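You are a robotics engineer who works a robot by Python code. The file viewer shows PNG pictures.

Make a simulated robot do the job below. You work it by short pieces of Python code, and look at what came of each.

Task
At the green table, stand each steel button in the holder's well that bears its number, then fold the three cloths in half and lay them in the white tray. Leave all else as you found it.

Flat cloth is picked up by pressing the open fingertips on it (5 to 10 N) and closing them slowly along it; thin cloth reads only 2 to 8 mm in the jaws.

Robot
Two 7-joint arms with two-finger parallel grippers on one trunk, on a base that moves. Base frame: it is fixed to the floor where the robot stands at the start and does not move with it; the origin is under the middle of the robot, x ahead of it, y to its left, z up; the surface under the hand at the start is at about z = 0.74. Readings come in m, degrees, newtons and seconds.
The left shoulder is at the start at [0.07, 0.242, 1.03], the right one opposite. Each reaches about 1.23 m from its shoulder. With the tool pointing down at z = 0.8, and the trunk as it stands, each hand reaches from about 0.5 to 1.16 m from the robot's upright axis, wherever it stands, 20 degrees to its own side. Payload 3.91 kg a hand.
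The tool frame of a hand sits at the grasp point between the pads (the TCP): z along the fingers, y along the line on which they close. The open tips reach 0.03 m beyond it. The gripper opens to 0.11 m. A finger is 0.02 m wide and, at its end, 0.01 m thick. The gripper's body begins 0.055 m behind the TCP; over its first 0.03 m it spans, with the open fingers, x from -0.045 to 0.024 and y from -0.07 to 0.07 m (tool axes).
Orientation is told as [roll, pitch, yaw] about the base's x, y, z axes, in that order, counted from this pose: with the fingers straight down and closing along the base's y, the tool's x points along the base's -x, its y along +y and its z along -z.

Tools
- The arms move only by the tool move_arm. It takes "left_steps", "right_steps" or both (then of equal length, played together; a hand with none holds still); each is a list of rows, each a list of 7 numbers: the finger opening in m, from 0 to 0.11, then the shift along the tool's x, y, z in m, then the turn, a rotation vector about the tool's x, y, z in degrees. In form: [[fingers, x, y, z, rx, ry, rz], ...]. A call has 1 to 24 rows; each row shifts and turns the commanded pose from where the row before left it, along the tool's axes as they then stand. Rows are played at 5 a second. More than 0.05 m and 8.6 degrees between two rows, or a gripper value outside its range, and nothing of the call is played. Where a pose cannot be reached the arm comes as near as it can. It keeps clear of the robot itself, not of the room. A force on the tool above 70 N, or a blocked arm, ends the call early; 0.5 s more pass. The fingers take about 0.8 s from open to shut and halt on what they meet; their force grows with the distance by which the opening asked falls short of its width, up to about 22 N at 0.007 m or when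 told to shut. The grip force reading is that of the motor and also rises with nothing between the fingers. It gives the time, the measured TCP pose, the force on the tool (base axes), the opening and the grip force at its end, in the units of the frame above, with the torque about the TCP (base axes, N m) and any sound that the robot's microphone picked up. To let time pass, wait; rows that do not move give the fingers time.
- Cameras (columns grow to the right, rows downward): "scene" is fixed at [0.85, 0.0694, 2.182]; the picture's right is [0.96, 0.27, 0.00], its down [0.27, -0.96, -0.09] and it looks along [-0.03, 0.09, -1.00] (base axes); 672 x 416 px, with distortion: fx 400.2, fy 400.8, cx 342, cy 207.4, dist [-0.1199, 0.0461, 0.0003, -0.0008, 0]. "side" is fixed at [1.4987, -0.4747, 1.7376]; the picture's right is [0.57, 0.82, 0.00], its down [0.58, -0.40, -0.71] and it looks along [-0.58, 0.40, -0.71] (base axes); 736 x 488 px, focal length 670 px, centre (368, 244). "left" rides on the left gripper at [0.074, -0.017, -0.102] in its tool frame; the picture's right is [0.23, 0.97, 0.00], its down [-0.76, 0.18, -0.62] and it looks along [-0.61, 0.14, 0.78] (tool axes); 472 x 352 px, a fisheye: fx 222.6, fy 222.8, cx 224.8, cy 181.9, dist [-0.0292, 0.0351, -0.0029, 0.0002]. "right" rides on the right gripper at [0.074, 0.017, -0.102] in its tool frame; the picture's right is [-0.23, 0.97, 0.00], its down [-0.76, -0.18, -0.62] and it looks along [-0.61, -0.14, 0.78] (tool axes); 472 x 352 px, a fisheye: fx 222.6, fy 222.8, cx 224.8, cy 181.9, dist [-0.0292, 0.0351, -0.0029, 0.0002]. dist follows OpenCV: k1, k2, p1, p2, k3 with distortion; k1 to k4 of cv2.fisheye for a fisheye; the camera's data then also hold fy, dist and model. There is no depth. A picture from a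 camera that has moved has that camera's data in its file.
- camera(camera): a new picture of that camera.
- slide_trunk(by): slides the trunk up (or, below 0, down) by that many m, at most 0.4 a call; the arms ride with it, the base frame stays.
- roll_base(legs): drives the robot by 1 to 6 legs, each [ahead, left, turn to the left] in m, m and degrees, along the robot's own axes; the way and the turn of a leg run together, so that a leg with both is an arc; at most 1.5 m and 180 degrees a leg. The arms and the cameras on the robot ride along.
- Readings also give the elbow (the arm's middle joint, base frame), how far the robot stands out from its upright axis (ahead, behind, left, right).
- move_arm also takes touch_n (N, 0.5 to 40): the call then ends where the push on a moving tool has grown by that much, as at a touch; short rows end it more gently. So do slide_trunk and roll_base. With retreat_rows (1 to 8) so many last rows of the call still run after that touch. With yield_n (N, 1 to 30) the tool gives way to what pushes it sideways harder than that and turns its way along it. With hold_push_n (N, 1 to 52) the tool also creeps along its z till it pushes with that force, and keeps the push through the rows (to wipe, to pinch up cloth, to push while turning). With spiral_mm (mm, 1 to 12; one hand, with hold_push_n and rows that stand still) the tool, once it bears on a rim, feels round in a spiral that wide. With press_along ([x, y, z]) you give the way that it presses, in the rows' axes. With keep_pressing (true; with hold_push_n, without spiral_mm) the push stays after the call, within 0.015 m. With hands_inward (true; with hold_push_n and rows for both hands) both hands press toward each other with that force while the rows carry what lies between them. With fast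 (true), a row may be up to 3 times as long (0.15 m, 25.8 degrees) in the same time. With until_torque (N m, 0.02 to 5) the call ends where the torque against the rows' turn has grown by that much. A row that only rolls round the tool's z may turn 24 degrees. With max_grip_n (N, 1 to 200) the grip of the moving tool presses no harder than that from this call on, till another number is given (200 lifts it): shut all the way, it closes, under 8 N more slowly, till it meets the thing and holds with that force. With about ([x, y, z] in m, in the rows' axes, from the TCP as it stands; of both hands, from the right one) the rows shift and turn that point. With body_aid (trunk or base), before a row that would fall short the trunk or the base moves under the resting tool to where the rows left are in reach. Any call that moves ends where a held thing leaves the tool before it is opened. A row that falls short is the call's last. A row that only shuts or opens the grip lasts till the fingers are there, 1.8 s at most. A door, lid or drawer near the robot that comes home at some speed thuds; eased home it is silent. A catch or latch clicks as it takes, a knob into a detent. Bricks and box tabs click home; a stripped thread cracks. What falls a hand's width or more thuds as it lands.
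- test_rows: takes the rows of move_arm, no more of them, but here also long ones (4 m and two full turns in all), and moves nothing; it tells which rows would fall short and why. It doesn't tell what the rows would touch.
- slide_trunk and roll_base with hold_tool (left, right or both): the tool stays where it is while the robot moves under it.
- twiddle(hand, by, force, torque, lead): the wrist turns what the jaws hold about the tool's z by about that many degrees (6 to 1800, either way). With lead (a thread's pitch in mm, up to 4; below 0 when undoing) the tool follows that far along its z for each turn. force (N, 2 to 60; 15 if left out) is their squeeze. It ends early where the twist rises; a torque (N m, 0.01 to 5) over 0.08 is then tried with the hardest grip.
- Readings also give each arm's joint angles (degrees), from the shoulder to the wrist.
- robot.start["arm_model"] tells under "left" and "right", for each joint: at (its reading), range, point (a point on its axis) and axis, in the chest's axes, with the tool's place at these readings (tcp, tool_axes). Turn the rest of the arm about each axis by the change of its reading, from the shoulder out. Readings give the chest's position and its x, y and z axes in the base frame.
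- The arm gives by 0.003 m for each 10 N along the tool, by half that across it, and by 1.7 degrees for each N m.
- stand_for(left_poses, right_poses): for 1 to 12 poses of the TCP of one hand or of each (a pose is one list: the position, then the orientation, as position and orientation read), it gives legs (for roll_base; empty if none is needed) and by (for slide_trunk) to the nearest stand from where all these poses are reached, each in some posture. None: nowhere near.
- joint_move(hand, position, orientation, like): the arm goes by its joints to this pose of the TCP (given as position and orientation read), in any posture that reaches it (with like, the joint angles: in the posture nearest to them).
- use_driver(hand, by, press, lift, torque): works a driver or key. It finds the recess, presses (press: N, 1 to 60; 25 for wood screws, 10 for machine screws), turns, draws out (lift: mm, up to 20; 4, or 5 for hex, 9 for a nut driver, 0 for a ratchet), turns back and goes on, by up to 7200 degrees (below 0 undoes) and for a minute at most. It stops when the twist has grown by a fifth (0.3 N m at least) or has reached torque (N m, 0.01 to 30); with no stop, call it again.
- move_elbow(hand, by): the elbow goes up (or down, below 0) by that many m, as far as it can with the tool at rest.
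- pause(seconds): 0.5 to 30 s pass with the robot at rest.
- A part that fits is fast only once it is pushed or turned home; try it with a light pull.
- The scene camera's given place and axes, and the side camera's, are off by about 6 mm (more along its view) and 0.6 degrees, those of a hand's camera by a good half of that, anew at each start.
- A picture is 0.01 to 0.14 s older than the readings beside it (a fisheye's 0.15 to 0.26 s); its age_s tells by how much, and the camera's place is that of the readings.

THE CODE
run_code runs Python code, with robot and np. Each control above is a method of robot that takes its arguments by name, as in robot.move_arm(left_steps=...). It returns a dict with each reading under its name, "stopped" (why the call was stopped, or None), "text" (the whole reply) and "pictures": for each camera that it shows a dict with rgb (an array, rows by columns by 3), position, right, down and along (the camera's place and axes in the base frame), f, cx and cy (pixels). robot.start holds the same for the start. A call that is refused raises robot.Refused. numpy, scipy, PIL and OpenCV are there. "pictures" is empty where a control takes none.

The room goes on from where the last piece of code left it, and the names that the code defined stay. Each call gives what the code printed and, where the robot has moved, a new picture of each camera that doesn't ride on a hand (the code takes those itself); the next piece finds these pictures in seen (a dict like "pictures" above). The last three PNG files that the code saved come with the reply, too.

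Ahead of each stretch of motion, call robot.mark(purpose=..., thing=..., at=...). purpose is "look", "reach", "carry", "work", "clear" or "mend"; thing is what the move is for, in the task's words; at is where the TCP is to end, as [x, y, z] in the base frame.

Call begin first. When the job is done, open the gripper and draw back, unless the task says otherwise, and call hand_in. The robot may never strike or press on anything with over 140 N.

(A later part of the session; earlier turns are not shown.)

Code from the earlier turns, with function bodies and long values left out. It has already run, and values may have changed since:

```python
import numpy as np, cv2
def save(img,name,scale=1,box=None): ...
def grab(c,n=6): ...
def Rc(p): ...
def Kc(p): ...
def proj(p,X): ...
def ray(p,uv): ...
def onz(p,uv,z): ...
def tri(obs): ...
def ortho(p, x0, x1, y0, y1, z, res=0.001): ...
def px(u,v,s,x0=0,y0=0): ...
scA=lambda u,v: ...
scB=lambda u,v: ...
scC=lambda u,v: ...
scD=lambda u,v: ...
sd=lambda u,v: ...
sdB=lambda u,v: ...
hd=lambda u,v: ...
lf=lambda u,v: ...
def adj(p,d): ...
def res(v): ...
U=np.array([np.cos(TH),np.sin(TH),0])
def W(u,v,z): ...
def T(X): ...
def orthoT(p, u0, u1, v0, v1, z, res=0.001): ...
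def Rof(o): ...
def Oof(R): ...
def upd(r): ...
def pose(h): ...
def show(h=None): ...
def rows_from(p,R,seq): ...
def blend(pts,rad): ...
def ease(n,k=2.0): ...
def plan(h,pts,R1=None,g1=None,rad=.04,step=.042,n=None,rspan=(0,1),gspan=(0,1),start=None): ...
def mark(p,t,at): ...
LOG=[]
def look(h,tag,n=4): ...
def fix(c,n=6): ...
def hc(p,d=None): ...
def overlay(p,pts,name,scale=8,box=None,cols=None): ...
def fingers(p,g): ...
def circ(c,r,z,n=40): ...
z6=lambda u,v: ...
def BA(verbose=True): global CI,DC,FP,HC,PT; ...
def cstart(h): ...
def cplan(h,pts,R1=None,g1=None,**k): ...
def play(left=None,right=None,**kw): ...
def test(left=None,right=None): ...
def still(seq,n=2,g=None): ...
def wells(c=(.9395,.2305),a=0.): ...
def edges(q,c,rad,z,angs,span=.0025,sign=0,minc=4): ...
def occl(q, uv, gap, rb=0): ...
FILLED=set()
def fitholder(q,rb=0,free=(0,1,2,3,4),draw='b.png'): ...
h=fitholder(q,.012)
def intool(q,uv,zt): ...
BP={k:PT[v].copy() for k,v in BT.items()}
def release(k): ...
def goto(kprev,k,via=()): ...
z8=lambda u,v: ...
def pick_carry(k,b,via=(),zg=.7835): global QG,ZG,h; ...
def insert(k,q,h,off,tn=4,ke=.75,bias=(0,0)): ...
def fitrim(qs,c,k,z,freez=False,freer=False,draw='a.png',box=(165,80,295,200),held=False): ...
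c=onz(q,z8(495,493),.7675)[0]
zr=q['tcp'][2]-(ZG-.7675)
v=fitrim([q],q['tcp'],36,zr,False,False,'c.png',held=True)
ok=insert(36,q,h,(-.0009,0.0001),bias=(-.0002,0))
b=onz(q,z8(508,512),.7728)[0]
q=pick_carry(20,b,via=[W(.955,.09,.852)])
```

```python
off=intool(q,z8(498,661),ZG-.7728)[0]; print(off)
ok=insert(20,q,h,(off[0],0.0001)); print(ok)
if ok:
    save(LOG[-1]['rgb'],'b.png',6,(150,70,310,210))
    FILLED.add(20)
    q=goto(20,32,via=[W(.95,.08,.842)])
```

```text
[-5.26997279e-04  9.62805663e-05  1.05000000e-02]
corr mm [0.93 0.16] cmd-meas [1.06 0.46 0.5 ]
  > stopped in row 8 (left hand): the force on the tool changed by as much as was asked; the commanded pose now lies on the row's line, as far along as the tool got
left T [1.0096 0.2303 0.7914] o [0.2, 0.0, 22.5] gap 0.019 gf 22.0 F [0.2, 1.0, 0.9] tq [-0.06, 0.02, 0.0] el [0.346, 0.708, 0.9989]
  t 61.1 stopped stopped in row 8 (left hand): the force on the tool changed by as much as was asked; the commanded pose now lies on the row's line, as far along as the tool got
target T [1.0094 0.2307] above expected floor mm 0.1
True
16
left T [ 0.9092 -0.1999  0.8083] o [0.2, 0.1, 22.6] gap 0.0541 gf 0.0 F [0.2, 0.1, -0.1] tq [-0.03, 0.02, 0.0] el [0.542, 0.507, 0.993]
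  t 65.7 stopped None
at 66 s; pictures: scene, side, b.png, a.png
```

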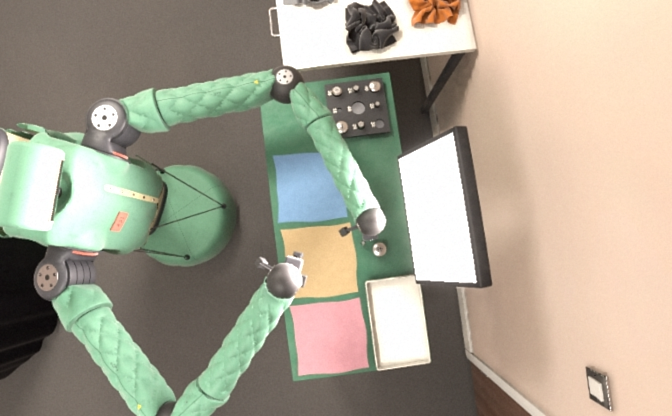

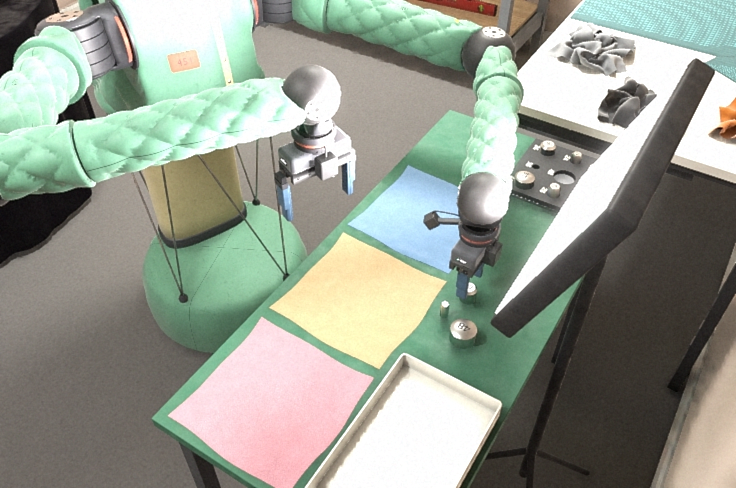

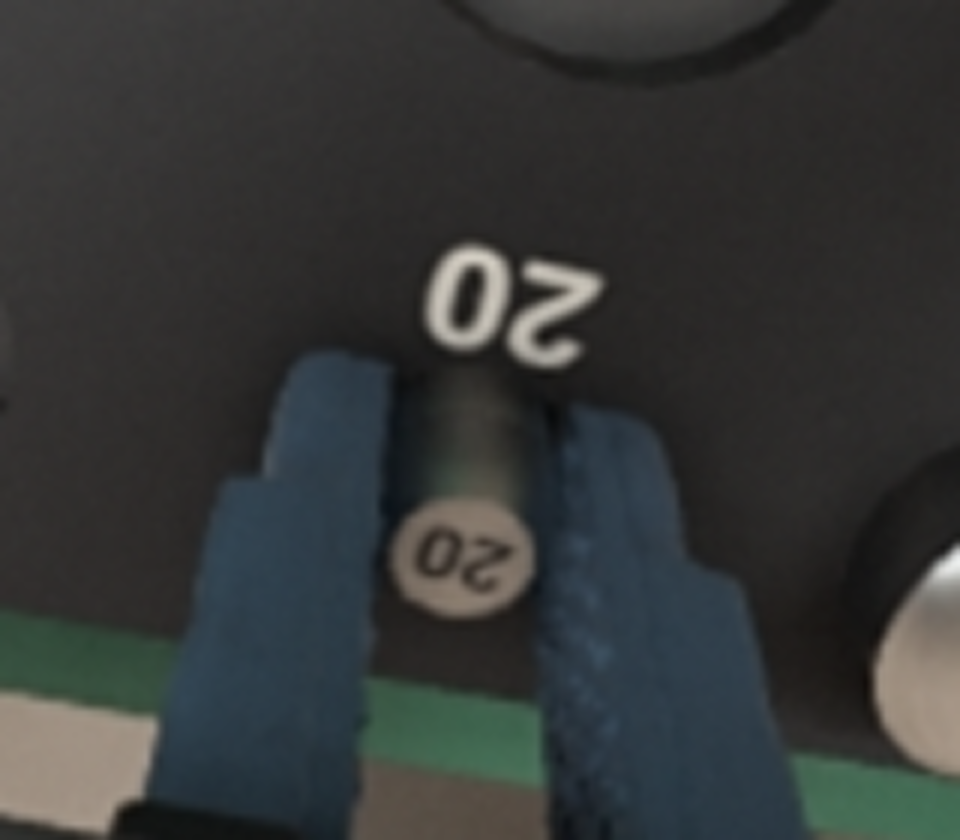

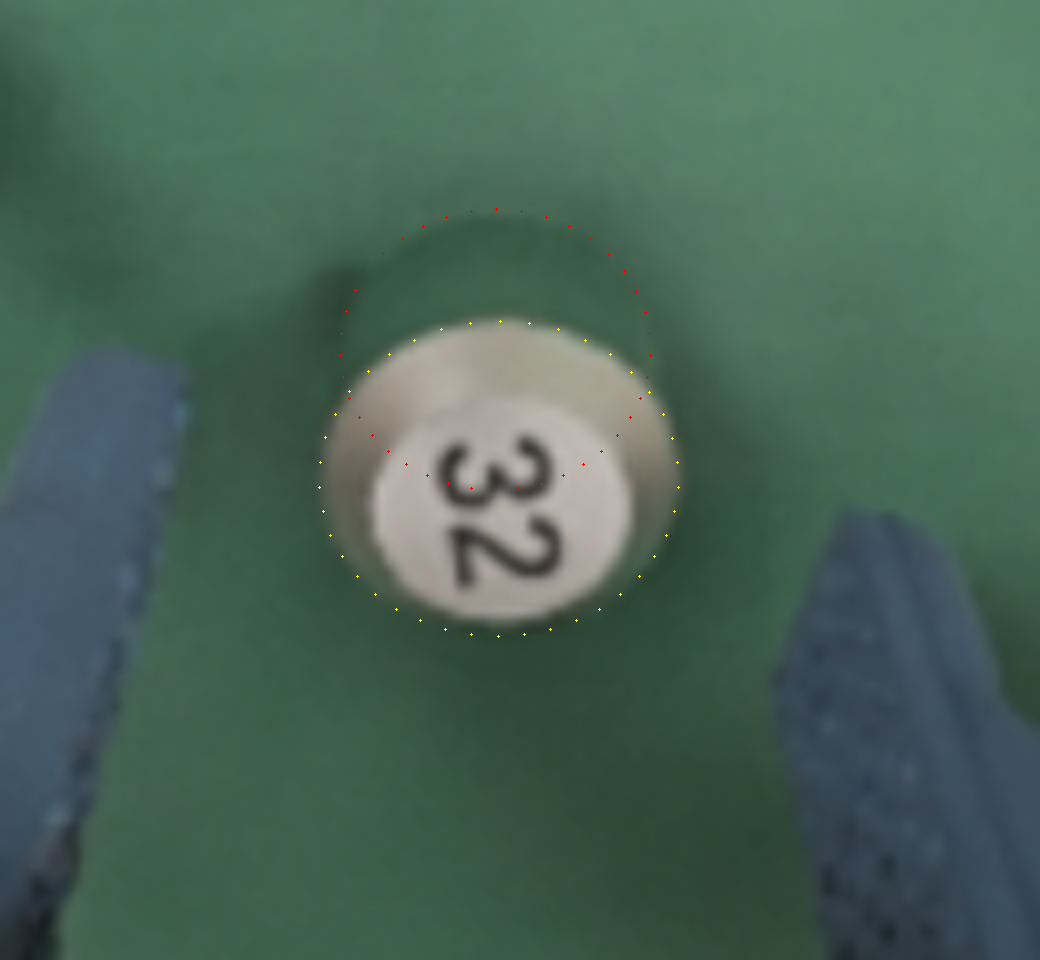

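```python
b=onz(q,z8(502,510),.7728)[0]; print(T(b))
q=pick_carry(32,b,via=[W(.95,.07,.852)])
```

```text
[ 0.9102442  -0.19893581  0.7728    ]
left T [ 0.9093 -0.1988  0.7833] o [0.3, -0.1, 22.6] gap 0.0314 gf 22.2 F [0.3, 0.7, -0.2] tq [-0.08, 0.05, 0.0] el [0.54, 0.508, 0.98]
  t 67.7 stopped None
expected in-hand [-0.0008 -0.0003  0.0433]
15
left T [1.0086 0.1601 0.8106] o [0.1, -0.1, 22.6] gap 0.0314 gf 22.3 F [0.1, 0.4, -1.7] tq [-0.06, 0.02, 0.0] el [0.382, 0.685, 1.001]
  t 71.4 stopped None
holder [0.93992 0.22992 0.0018  0.75937 0.00105] n 32 rms mm 0.17 {16: 1, 48: 31}
at 71 s; pictures: scene, side, b.png, a.png
```

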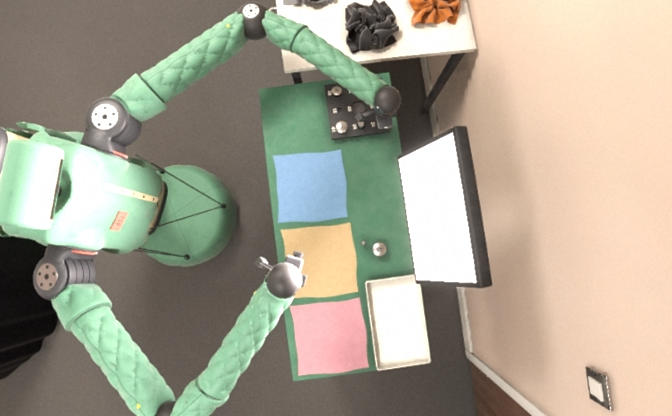

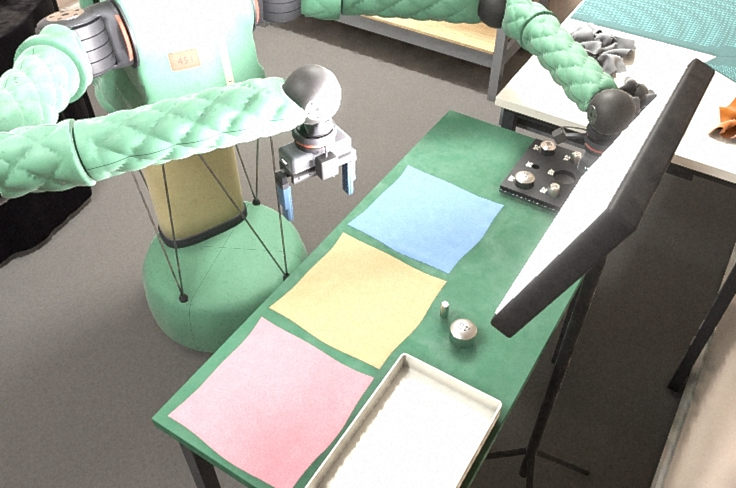

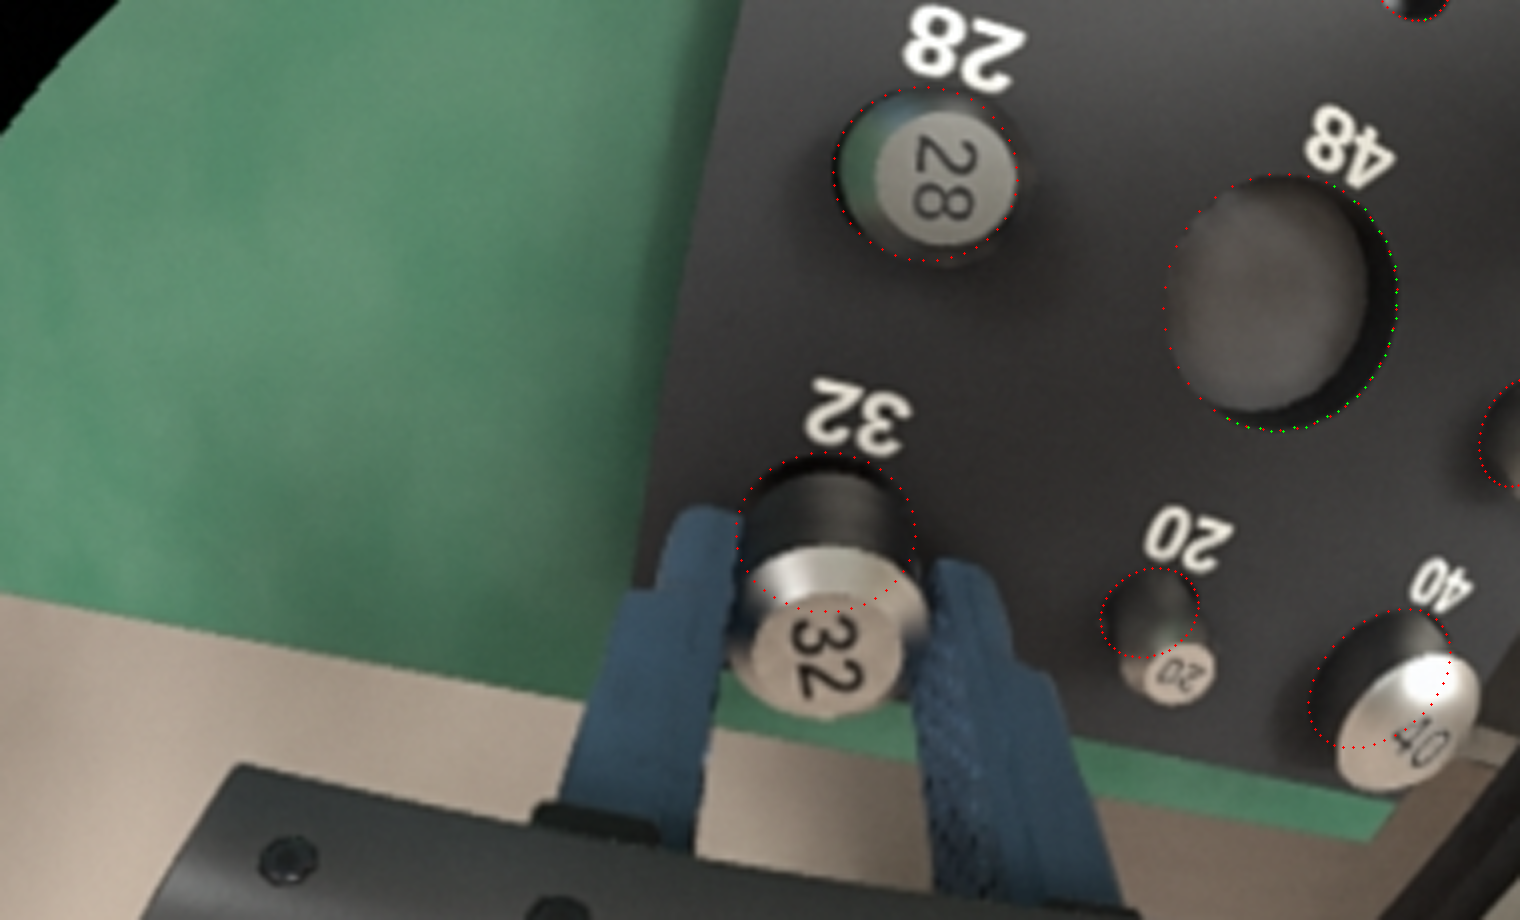

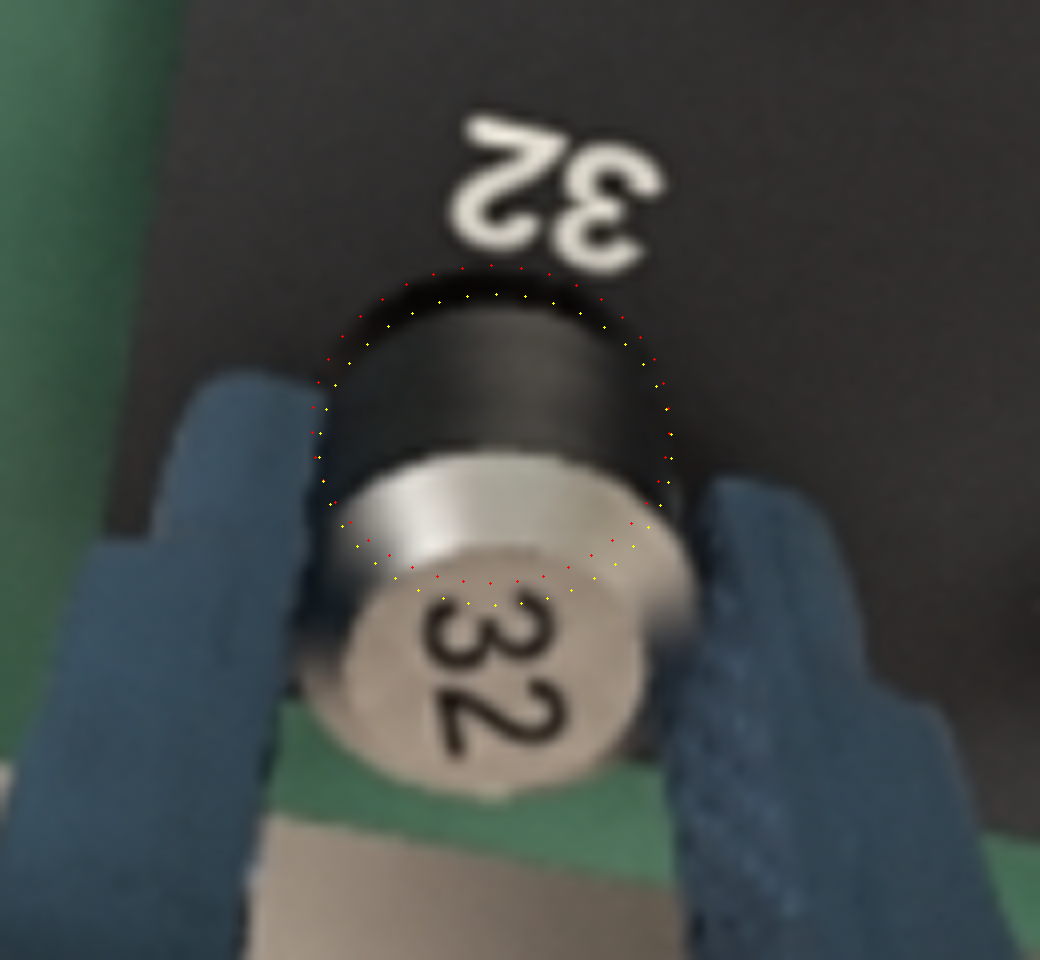

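```python
off=intool(q,z8(496,669),ZG-.7728)[0]; print(off)
ok=insert(32,q,h,(-.001,0.0001),bias=(0,.0004)); print(ok)
if ok:
    save(LOG[-1]['rgb'],'b.png',6,(150,70,310,210))
    FILLED.add(32)
    q=goto(32,16,via=[W(.945,.06,.842)])
```

```text
[-1.16814671e-03  9.29681027e-05  1.05000000e-02]
corr mm [0.39 0.17] cmd-meas [1.05 0.92 0.4 ]
  > stopped in row 8 (left hand): the force on the tool changed by as much as was asked; the commanded pose now lies on the row's line, as far along as the tool got
left T [1.0096 0.16   0.7913] o [0.2, -0.1, 22.6] gap 0.0314 gf 21.8 F [0.1, 2.1, -2.1] tq [0.08, 0.0, 0.01] el [0.383, 0.683, 0.993]
  t 73.7 stopped stopped in row 8 (left hand): the force on the tool changed by as much as was asked; the commanded pose now lies on the row's line, as far along as the tool got
target T [1.009  0.1603] above expected floor mm 0.0
True
16
left T [ 0.8909 -0.2622  0.8085] o [-0.1, -0.1, 22.7] gap 0.0383 gf 0.0 F [0.4, 0.2, -0.1] tq [-0.02, 0.06, -0.01] el [0.564, 0.46, 0.985]
  t 79.0 stopped None
at 79 s; pictures: scene, side, b.png, a.png
```

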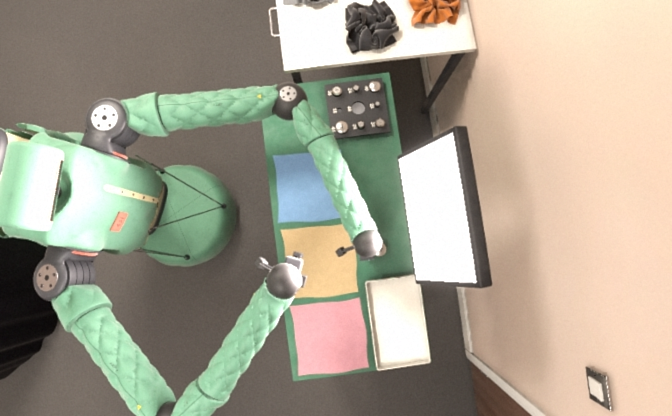

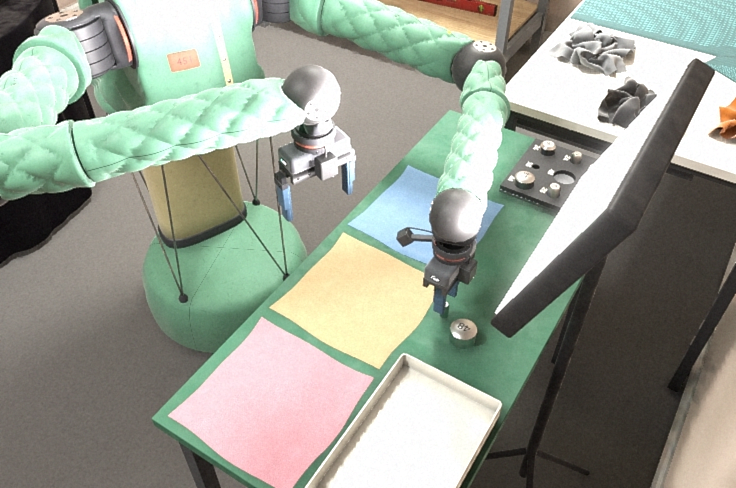

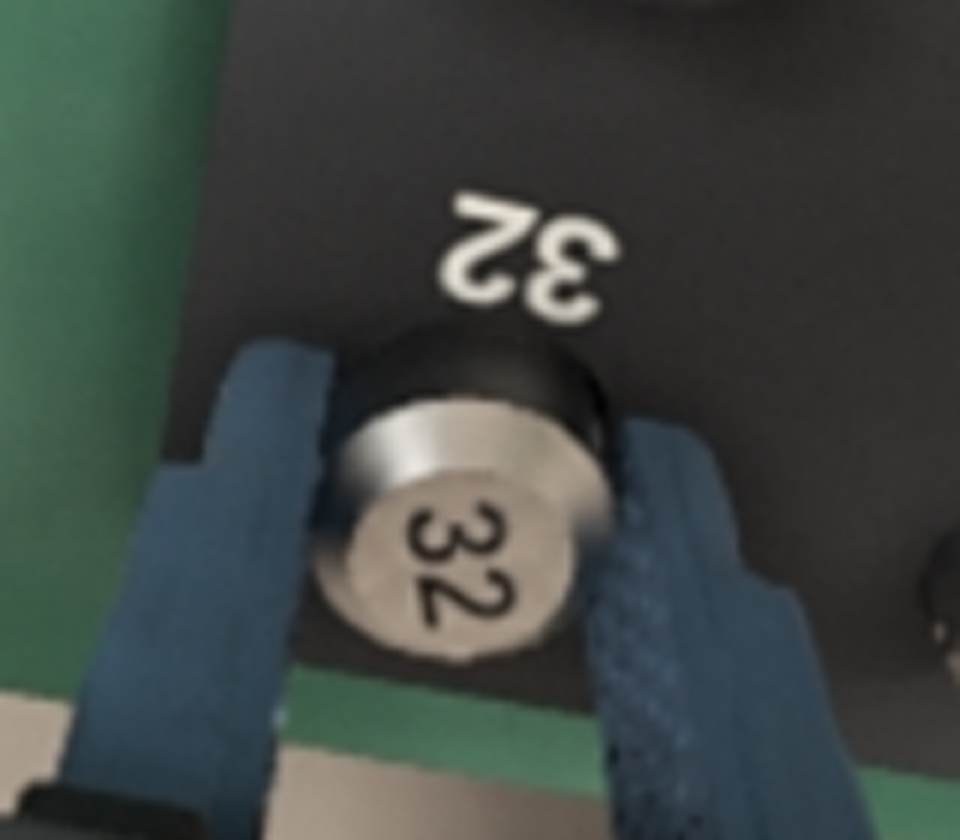

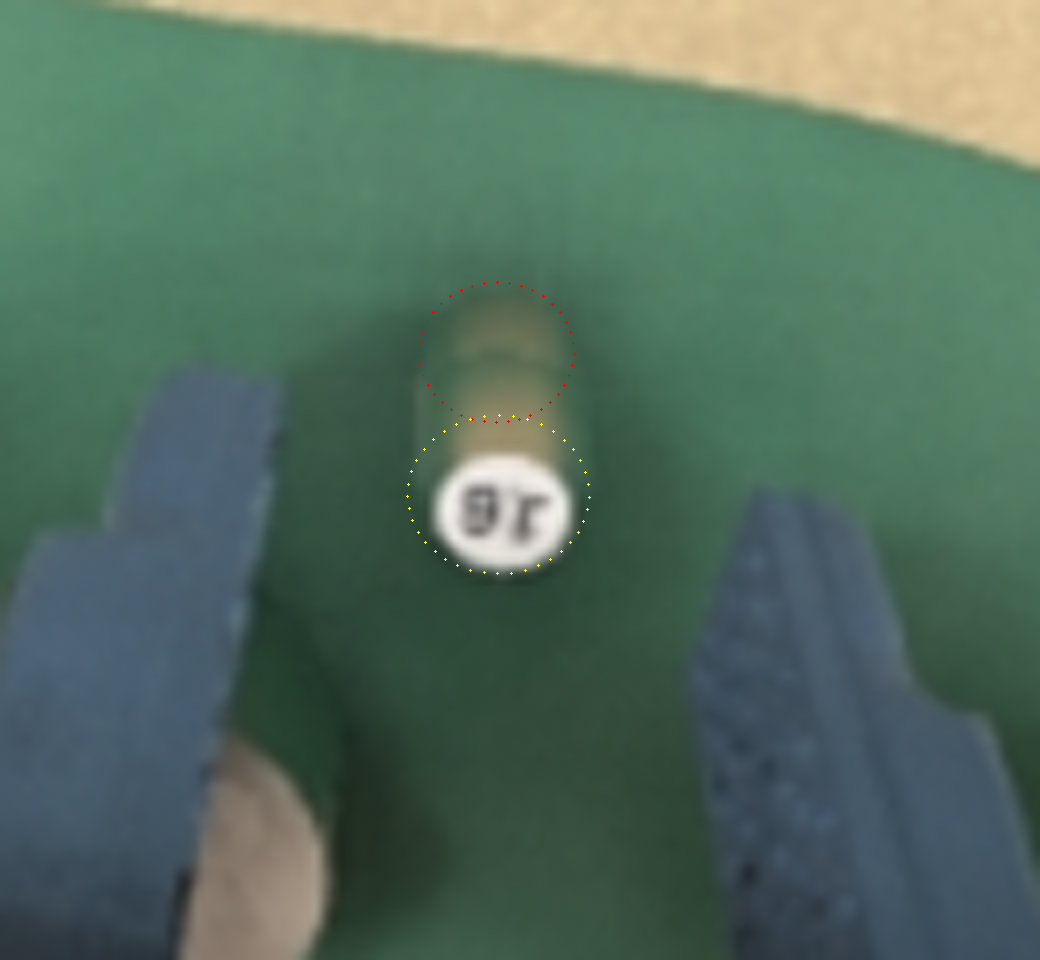

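```python
HP=np.array([.9398,.2307,.0018,.7593,.00105])
_fh=fitholder
def fitholder(q,rb=0,free=(0,1),draw='b.png'):
    Wp=wells(HP[:2],HP[2]); overlay(q,[circ(Wp[k],k/2000+HP[4],HP[3]) for k in Wp],'b.png',4,(20,0,400,230),cols=[(255,0,0)]*9)
    try: _fh(q,rb,(0,1),None)
    except Exception as e: print('no fit',e)
    return HP.copy()
b=onz(q,z8(503,512),.7728)[0]; print(T(b))
q=pick_carry(16,b)
```

```text
[ 0.89242156 -0.26113213  0.7728    ]
left T [ 0.8928 -0.2614  0.7827] o [0.0, 0.1, 22.7] gap 0.0149 gf 21.9 F [0.2, 0.4, -0.3] tq [-0.06, 0.03, 0.0] el [0.564, 0.46, 0.975]
  t 80.5 stopped None
expected in-hand [0.0003 0.0002 0.0427]
18
left T [0.8692 0.2294 0.81  ] o [0.0, 0.1, 22.7] gap 0.0149 gf 22.8 F [0.1, 0.2, -0.4] tq [-0.03, 0.02, 0.0] el [0.251, 0.753, 1.0079]
  t 85.0 stopped None
no fit need at least one array to concatenate
at 85 s; pictures: scene, side, b.png, a.png
```

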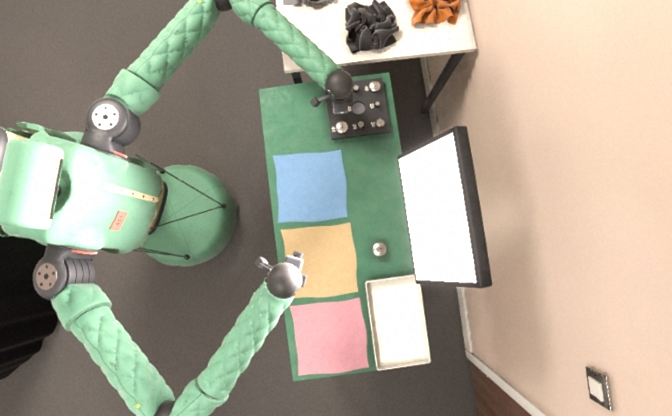

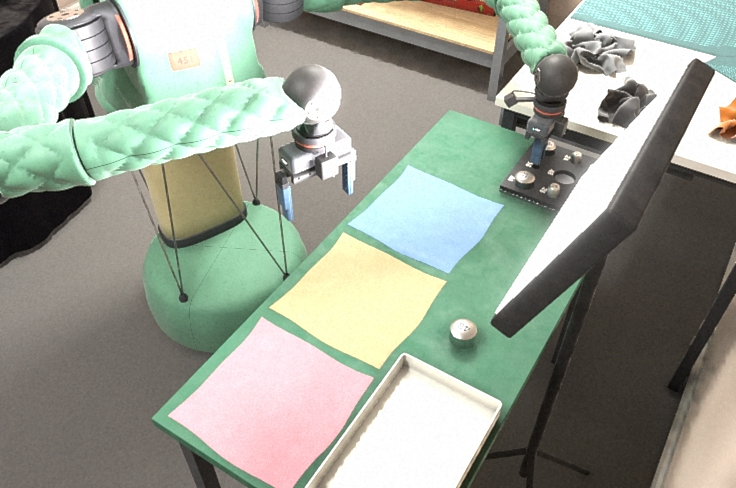

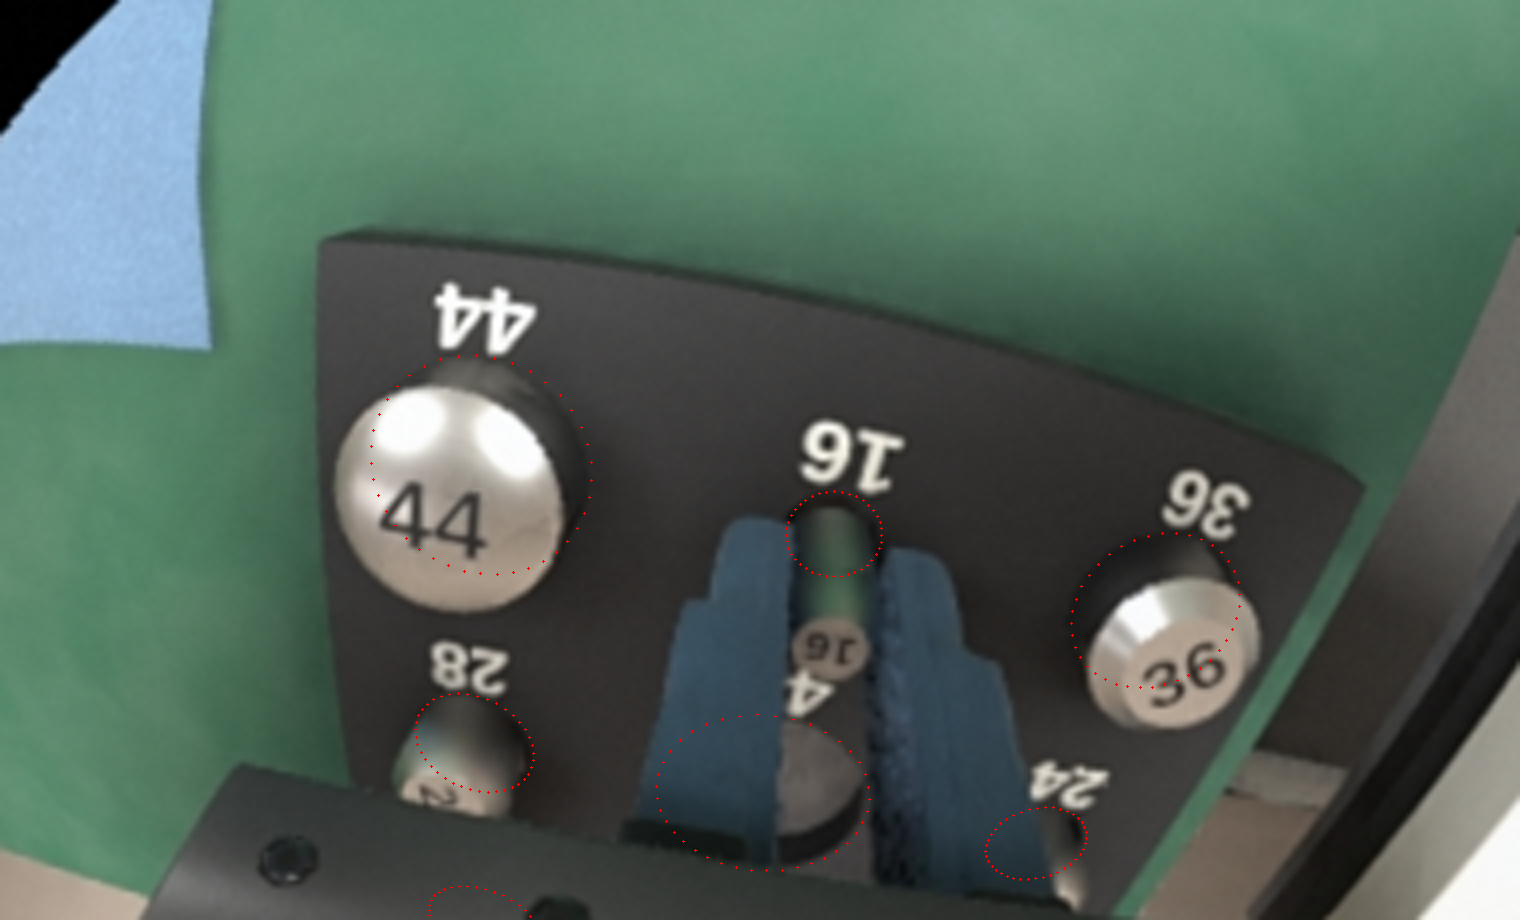

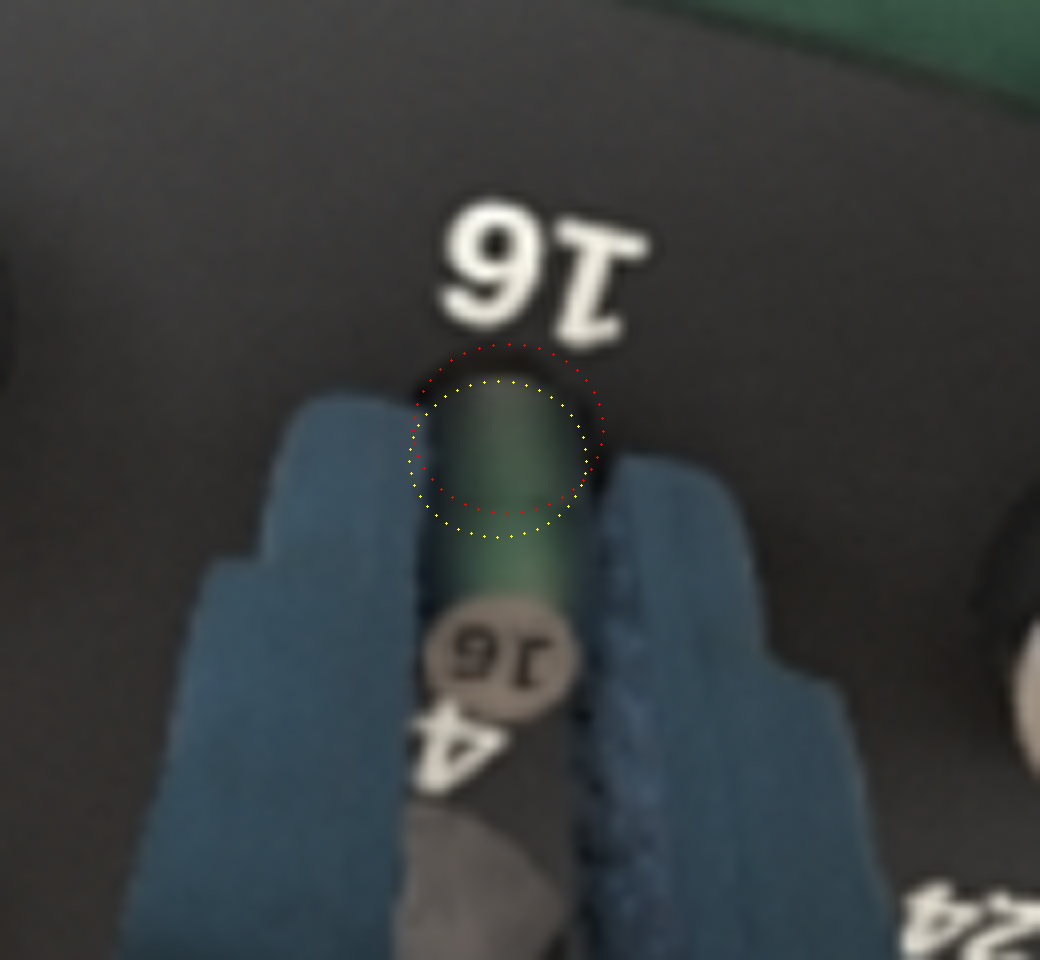

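```python
FITS={'p24':(.93969,.23031,.75931),'p28':(.93919,.23145,.75969),'p40':(.94019,.2302,.75899),'p44':(.93969,.23054,.75902),'p36':(.93998,.23062,.75889),'p20':(.9399,.23078,.75965),'p32':(.93992,.22992,.75937)}
def label(qq,k,c,z):
    w=T(wells(c,.0018)[k]); u1=w[0]-k/2000-.0005; u0=u1-.019; v0=w[1]-.014; v1=w[1]+.014; res=.0001
    g=orthoT(qq,u0,u1,v0,v1,z,res).astype(float).mean(2); m=np.clip(g-(np.median(g)+g.max())/2+25,0,50)
    ii,jj=np.indices(m.shape); return np.array([u1-(ii*m).sum()/m.sum()*res-w[0],v1-(jj*m).sum()/m.sum()*res-w[1]])*1000,round(m.sum()/50)
LG={l['tag']:l for l in LOG}
for t in ['p28','p44','p36']: print(t,label(hc(LG[t]),16,FITS[t][:2],FITS[t][2]))
for t in ['p44','p36']: print(t,44,label(hc(LG[t]),44,FITS[t][:2],FITS[t][2]),36,label(hc(LG[t]),36,FITS[t][:2],FITS[t][2]))
print('now',label(q,16,HP[:2],HP[3]),label(q,44,HP[:2],HP[3]),label(q,36,HP[:2],HP[3]))
off=intool(q,z8(502,659),ZG-.7728)[0]; print(off)
```

```text
p28 (array([-17.16108311,  -0.24944427]), 11629)
p44 (array([-16.8275173 ,  -0.39246583]), 11269)
p36 (array([-17.05138556,  -0.81797901]), 12145)
p44 44 (array([-30.72855255,  -0.70221057]), 11988) 36 (array([-26.71729964,   0.51182549]), 13548)
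p36 44 (array([-30.96652752,  -1.66748892]), 13292) 36 (array([-2.71735565e+01, -4.90127760e-03]), 11059)
now (array([-16.59188093,  -1.70585951]), 10118) (array([-30.17265251,  -1.51960774]), 12477) (array([-26.44845745,  -1.32185666]), 11478)
[1.04905609e-04 6.40734160e-05 9.90000000e-03]
at 85 s; pictures: none, as the robot has not moved
```

```python
upd(robot.pause(seconds=.5)); show('left')
q=hc(look('left','p16b'))
for z in (.7593,.758): print('now',label(q,16,HP[:2],z),label(q,44,HP[:2],z),label(q,36,HP[:2],z))
Wp=wells(HP[:2],HP[2]); im=np.clip(q['rgb'].astype(float)*2.5,0,255).astype(np.uint8); q2=dict(q); q2['rgb']=im
overlay(q2,[circ(Wp[k],k/2000+HP[4],HP[3]) for k in Wp],'b.png',10,(180,100,280,230),cols=[(255,0,0)]*9);
```

```text
left T [0.8692 0.2294 0.81  ] o [0.0, 0.1, 22.7] gap 0.0149 gf 22.0 F [0.0, 0.2, -0.3] tq [-0.03, 0.01, 0.0] el [0.251, 0.753, 1.0079]
  t 85.5 stopped None
now (array([-16.91771644,  -0.79467925]), 10226) (array([-30.59390966,  -0.88452118]), 12473) (array([-26.801276  ,  -0.06414848]), 11292)
now (array([-16.44312112,  -0.63501258]), 10384) (array([-30.23599285,  -1.32279374]), 12676) (array([-26.41247916,   0.70163269]), 11486)
at 86 s; pictures: scene, side, b.png
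```

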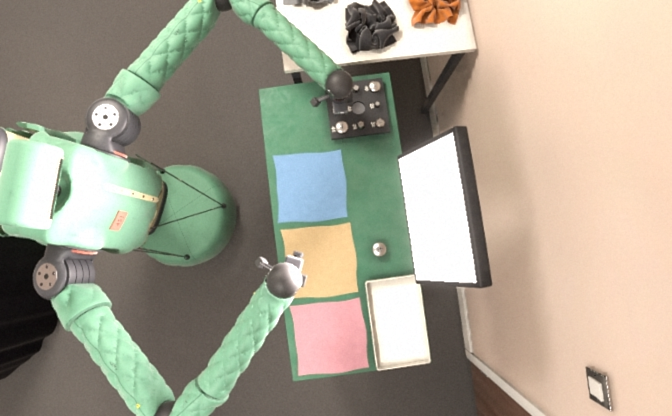

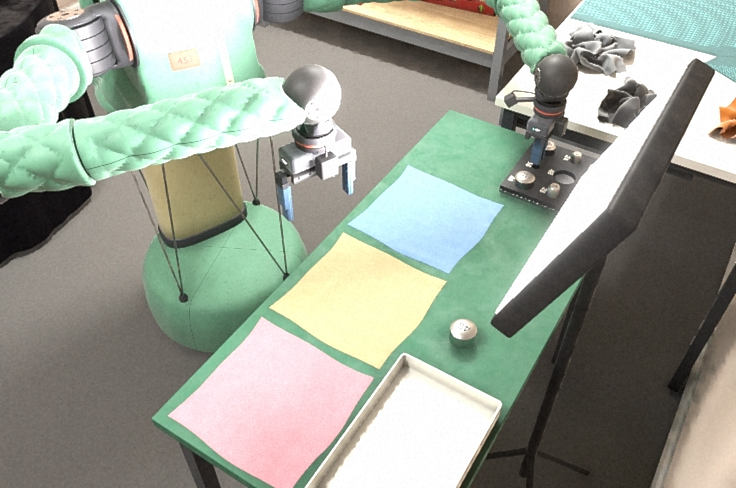

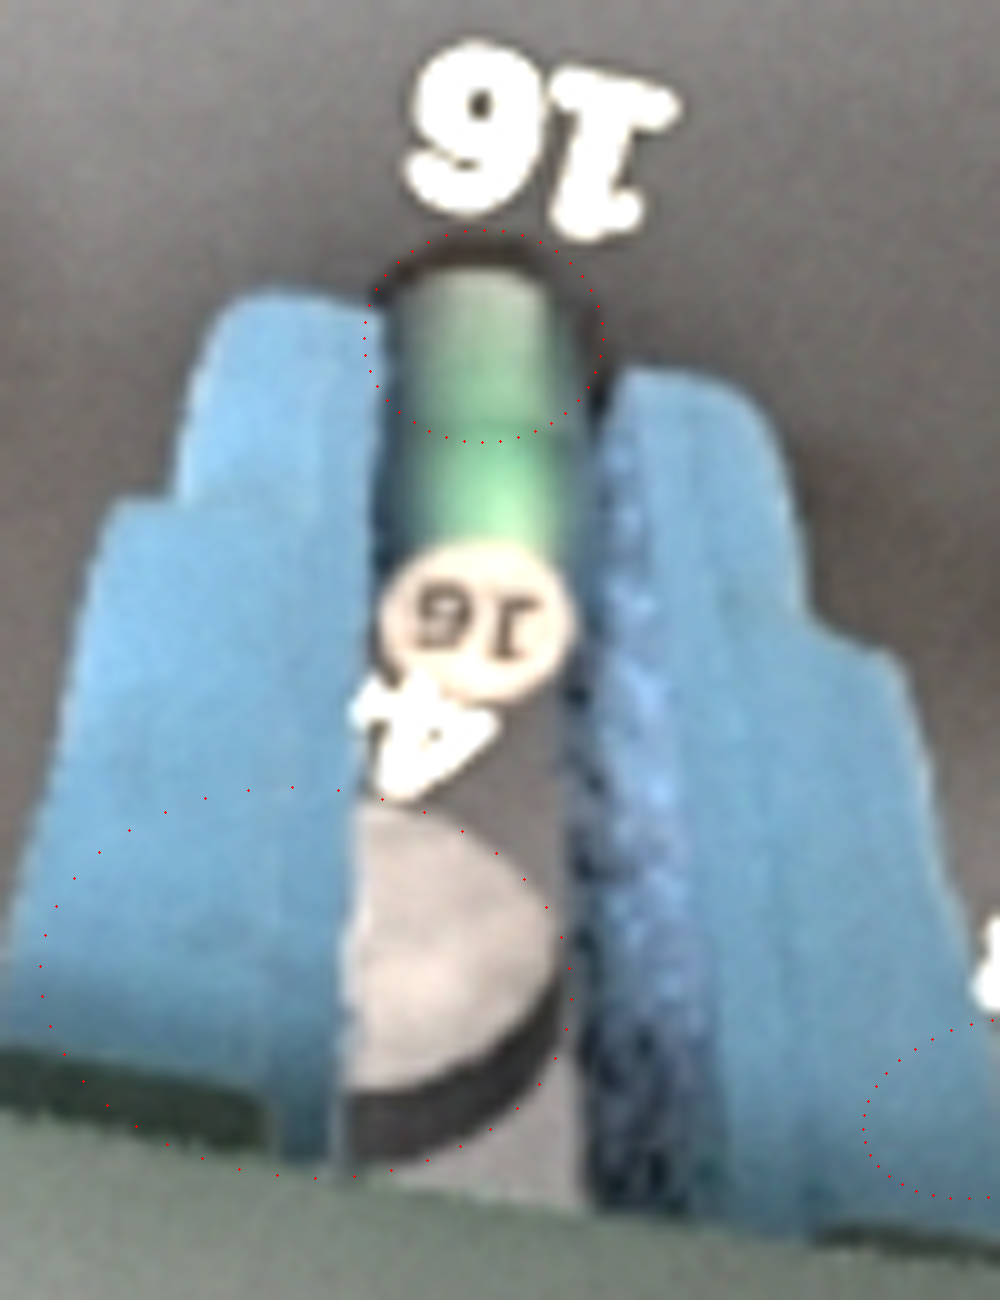

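```python
ok=insert(16,q,HP,(.0001,0.0001),bias=(0,-.0001)); print(ok)
if ok:
    save(LOG[-1]['rgb'],'b.png',6,(150,70,310,210))
    FILLED.add(16)
    q=goto(16,48)
    v=fitrim([q],BP[48],48,.767,False,True,'a.png')
```

```text
corr mm [0.78 0.99] cmd-meas [0.6  1.19 1.  ]
  > stopped in row 8 (left hand): the force on the tool changed by as much as was asked; the commanded pose now lies on the row's line, as far along as the tool got
left T [0.8701 0.2306 0.7906] o [0.0, 0.1, 22.7] gap 0.0149 gf 21.5 F [0.4, 0.5, 0.6] tq [-0.05, 0.02, 0.0] el [0.251, 0.753, 1.003]
  t 87.8 stopped stopped in row 8 (left hand): the force on the tool changed by as much as was asked; the commanded pose now lies on the row's line, as far along as the tool got
target T [0.87   0.2304] above expected floor mm -0.1
True
18
left T [ 0.9447 -0.2923  0.8083] o [0.2, -0.2, 22.7] gap 0.0698 gf 0.1 F [0.1, 0.4, 0.3] tq [-0.05, 0.01, -0.01] el [0.584, 0.408, 0.989]
  t 93.3 stopped None
rim T [ 0.9458 -0.2915  0.767 ] r 0.02414 n 72 rms 0.18
at 93 s; pictures: scene, side, b.png, a.png
```

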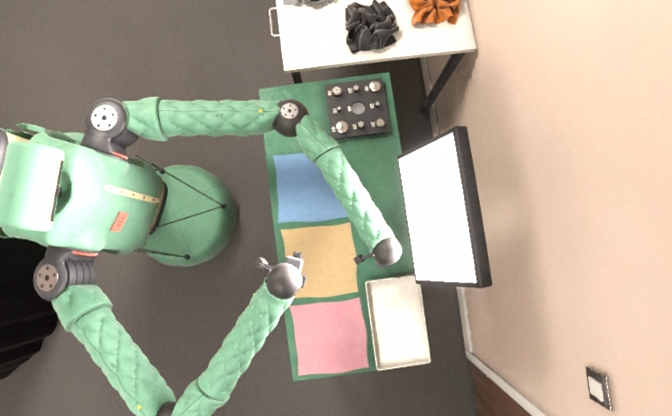

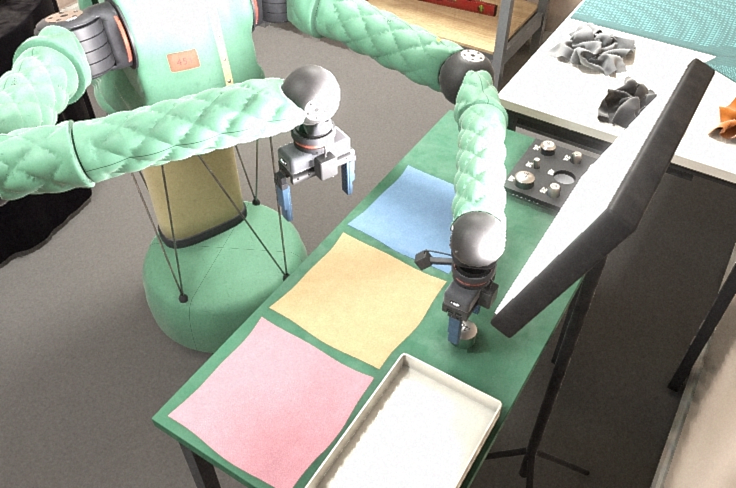

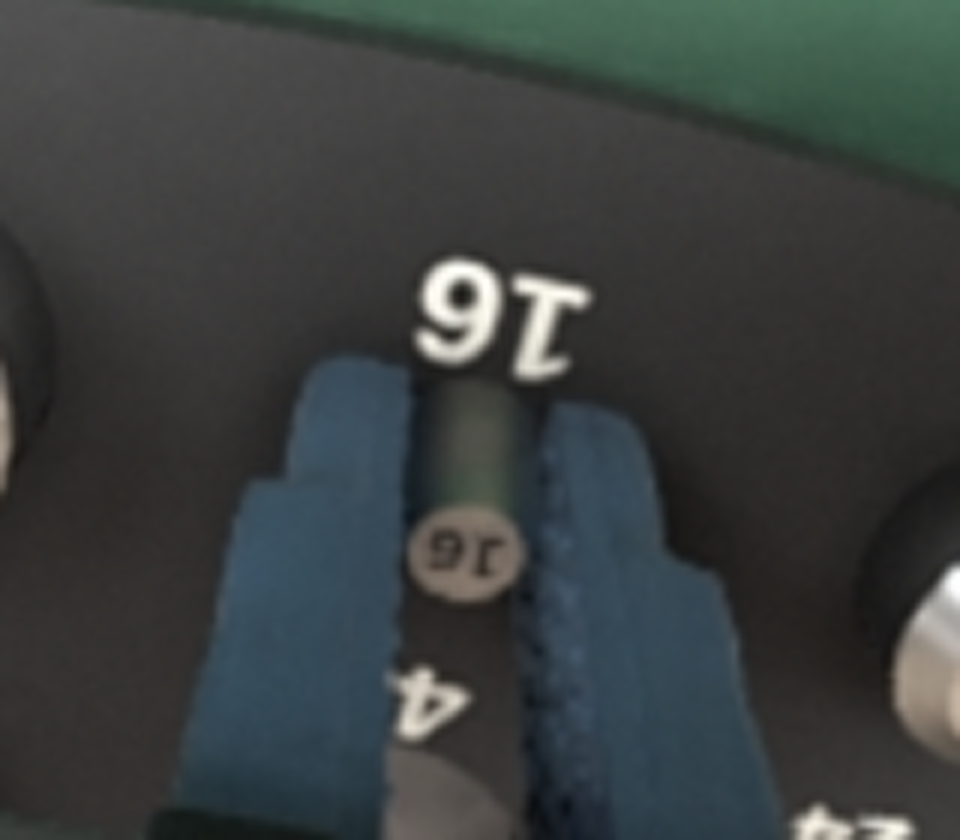

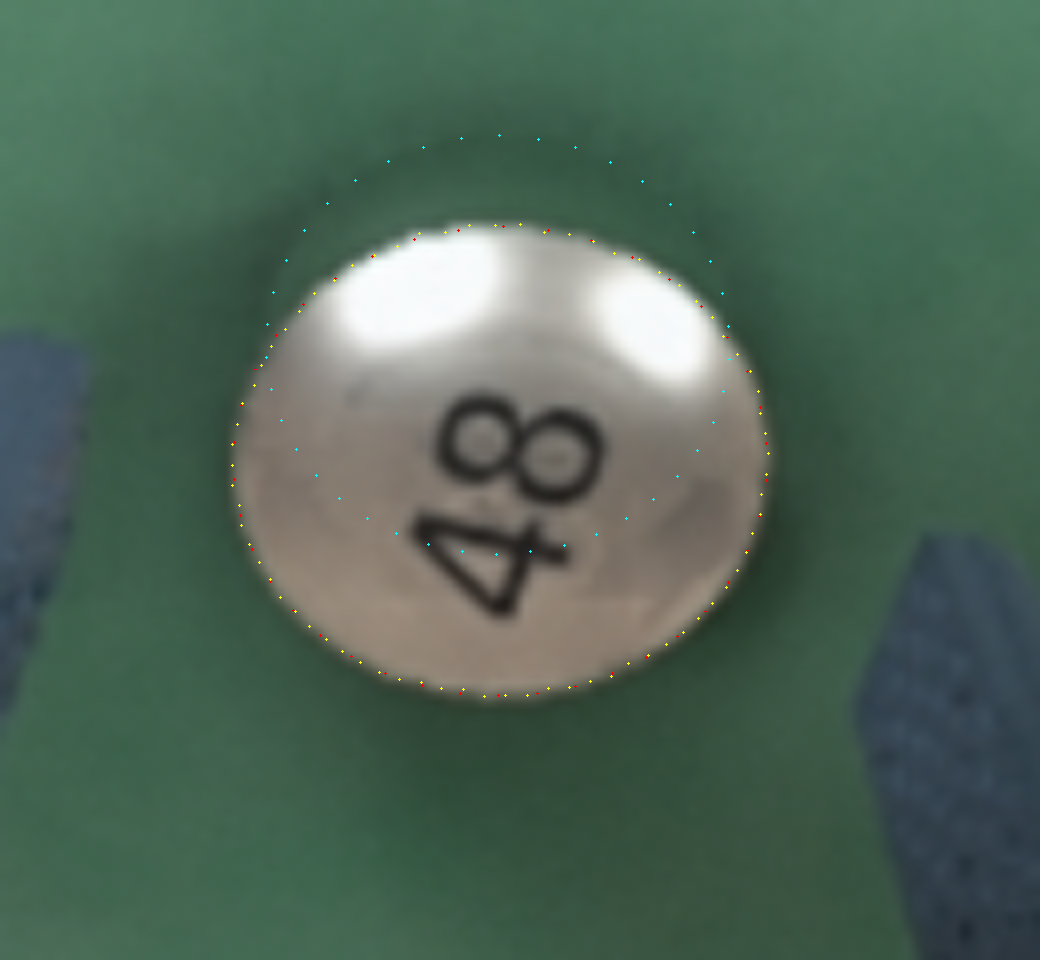

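```python
b=v[:3].copy(); q=pick_carry(48,b)
upd(robot.pause(seconds=.5)); q=hc(look('left','p48b'))
zr=q['tcp'][2]-(ZG-.767); v=fitrim([q],q['tcp'],48,zr,False,True,None,held=True); print(q['R'].T@(v[:3]-q['tcp']))
for t in ['p24','p28']: print(t,[label(hc(LG[t]),k,FITS[t][:2],FITS[t][2])[0].round(2) for k in (48,28,24)])
print('now',[label(q,k,HP[:2],HP[3])[0].round(2) for k in (48,28,24)])
```

```text
left T [ 0.945  -0.2914  0.7836] o [-0.1, -0.1, 22.7] gap 0.0476 gf 21.7 F [0.8, -0.2, 2.0] tq [-0.07, 0.01, 0.0] el [0.583, 0.409, 0.975]
  t 95.4 stopped None
expected in-hand [-0.0008  0.      0.0436]
19
left T [0.939  0.2296 0.8106] o [-0.1, 0.0, 22.7] gap 0.0476 gf 22.0 F [0.3, 0.4, -4.4] tq [-0.07, 0.05, 0.0] el [0.296, 0.734, 1.002]
  t 99.9 stopped None
no fit need at least one array to concatenate
rim T [0.9408 0.2296 0.794 ] r 0.02442 n 45 rms 0.46
[-1.75894971e-03  5.56059752e-05  1.65999282e-02]
p24 [array([-32.57,  -0.94]), array([-22.41,  -1.29]), array([-20.93,  -0.19])]
p28 [array([-32.63,  -0.32]), array([-22.67,  -0.48]), array([-20.99,   0.45])]
now [array([-32.67,  -0.7 ]), array([-22.51,  -0.72]), array([-20.82,   0.55])]
at 100 s; pictures: scene, side, b.png, a.png
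```

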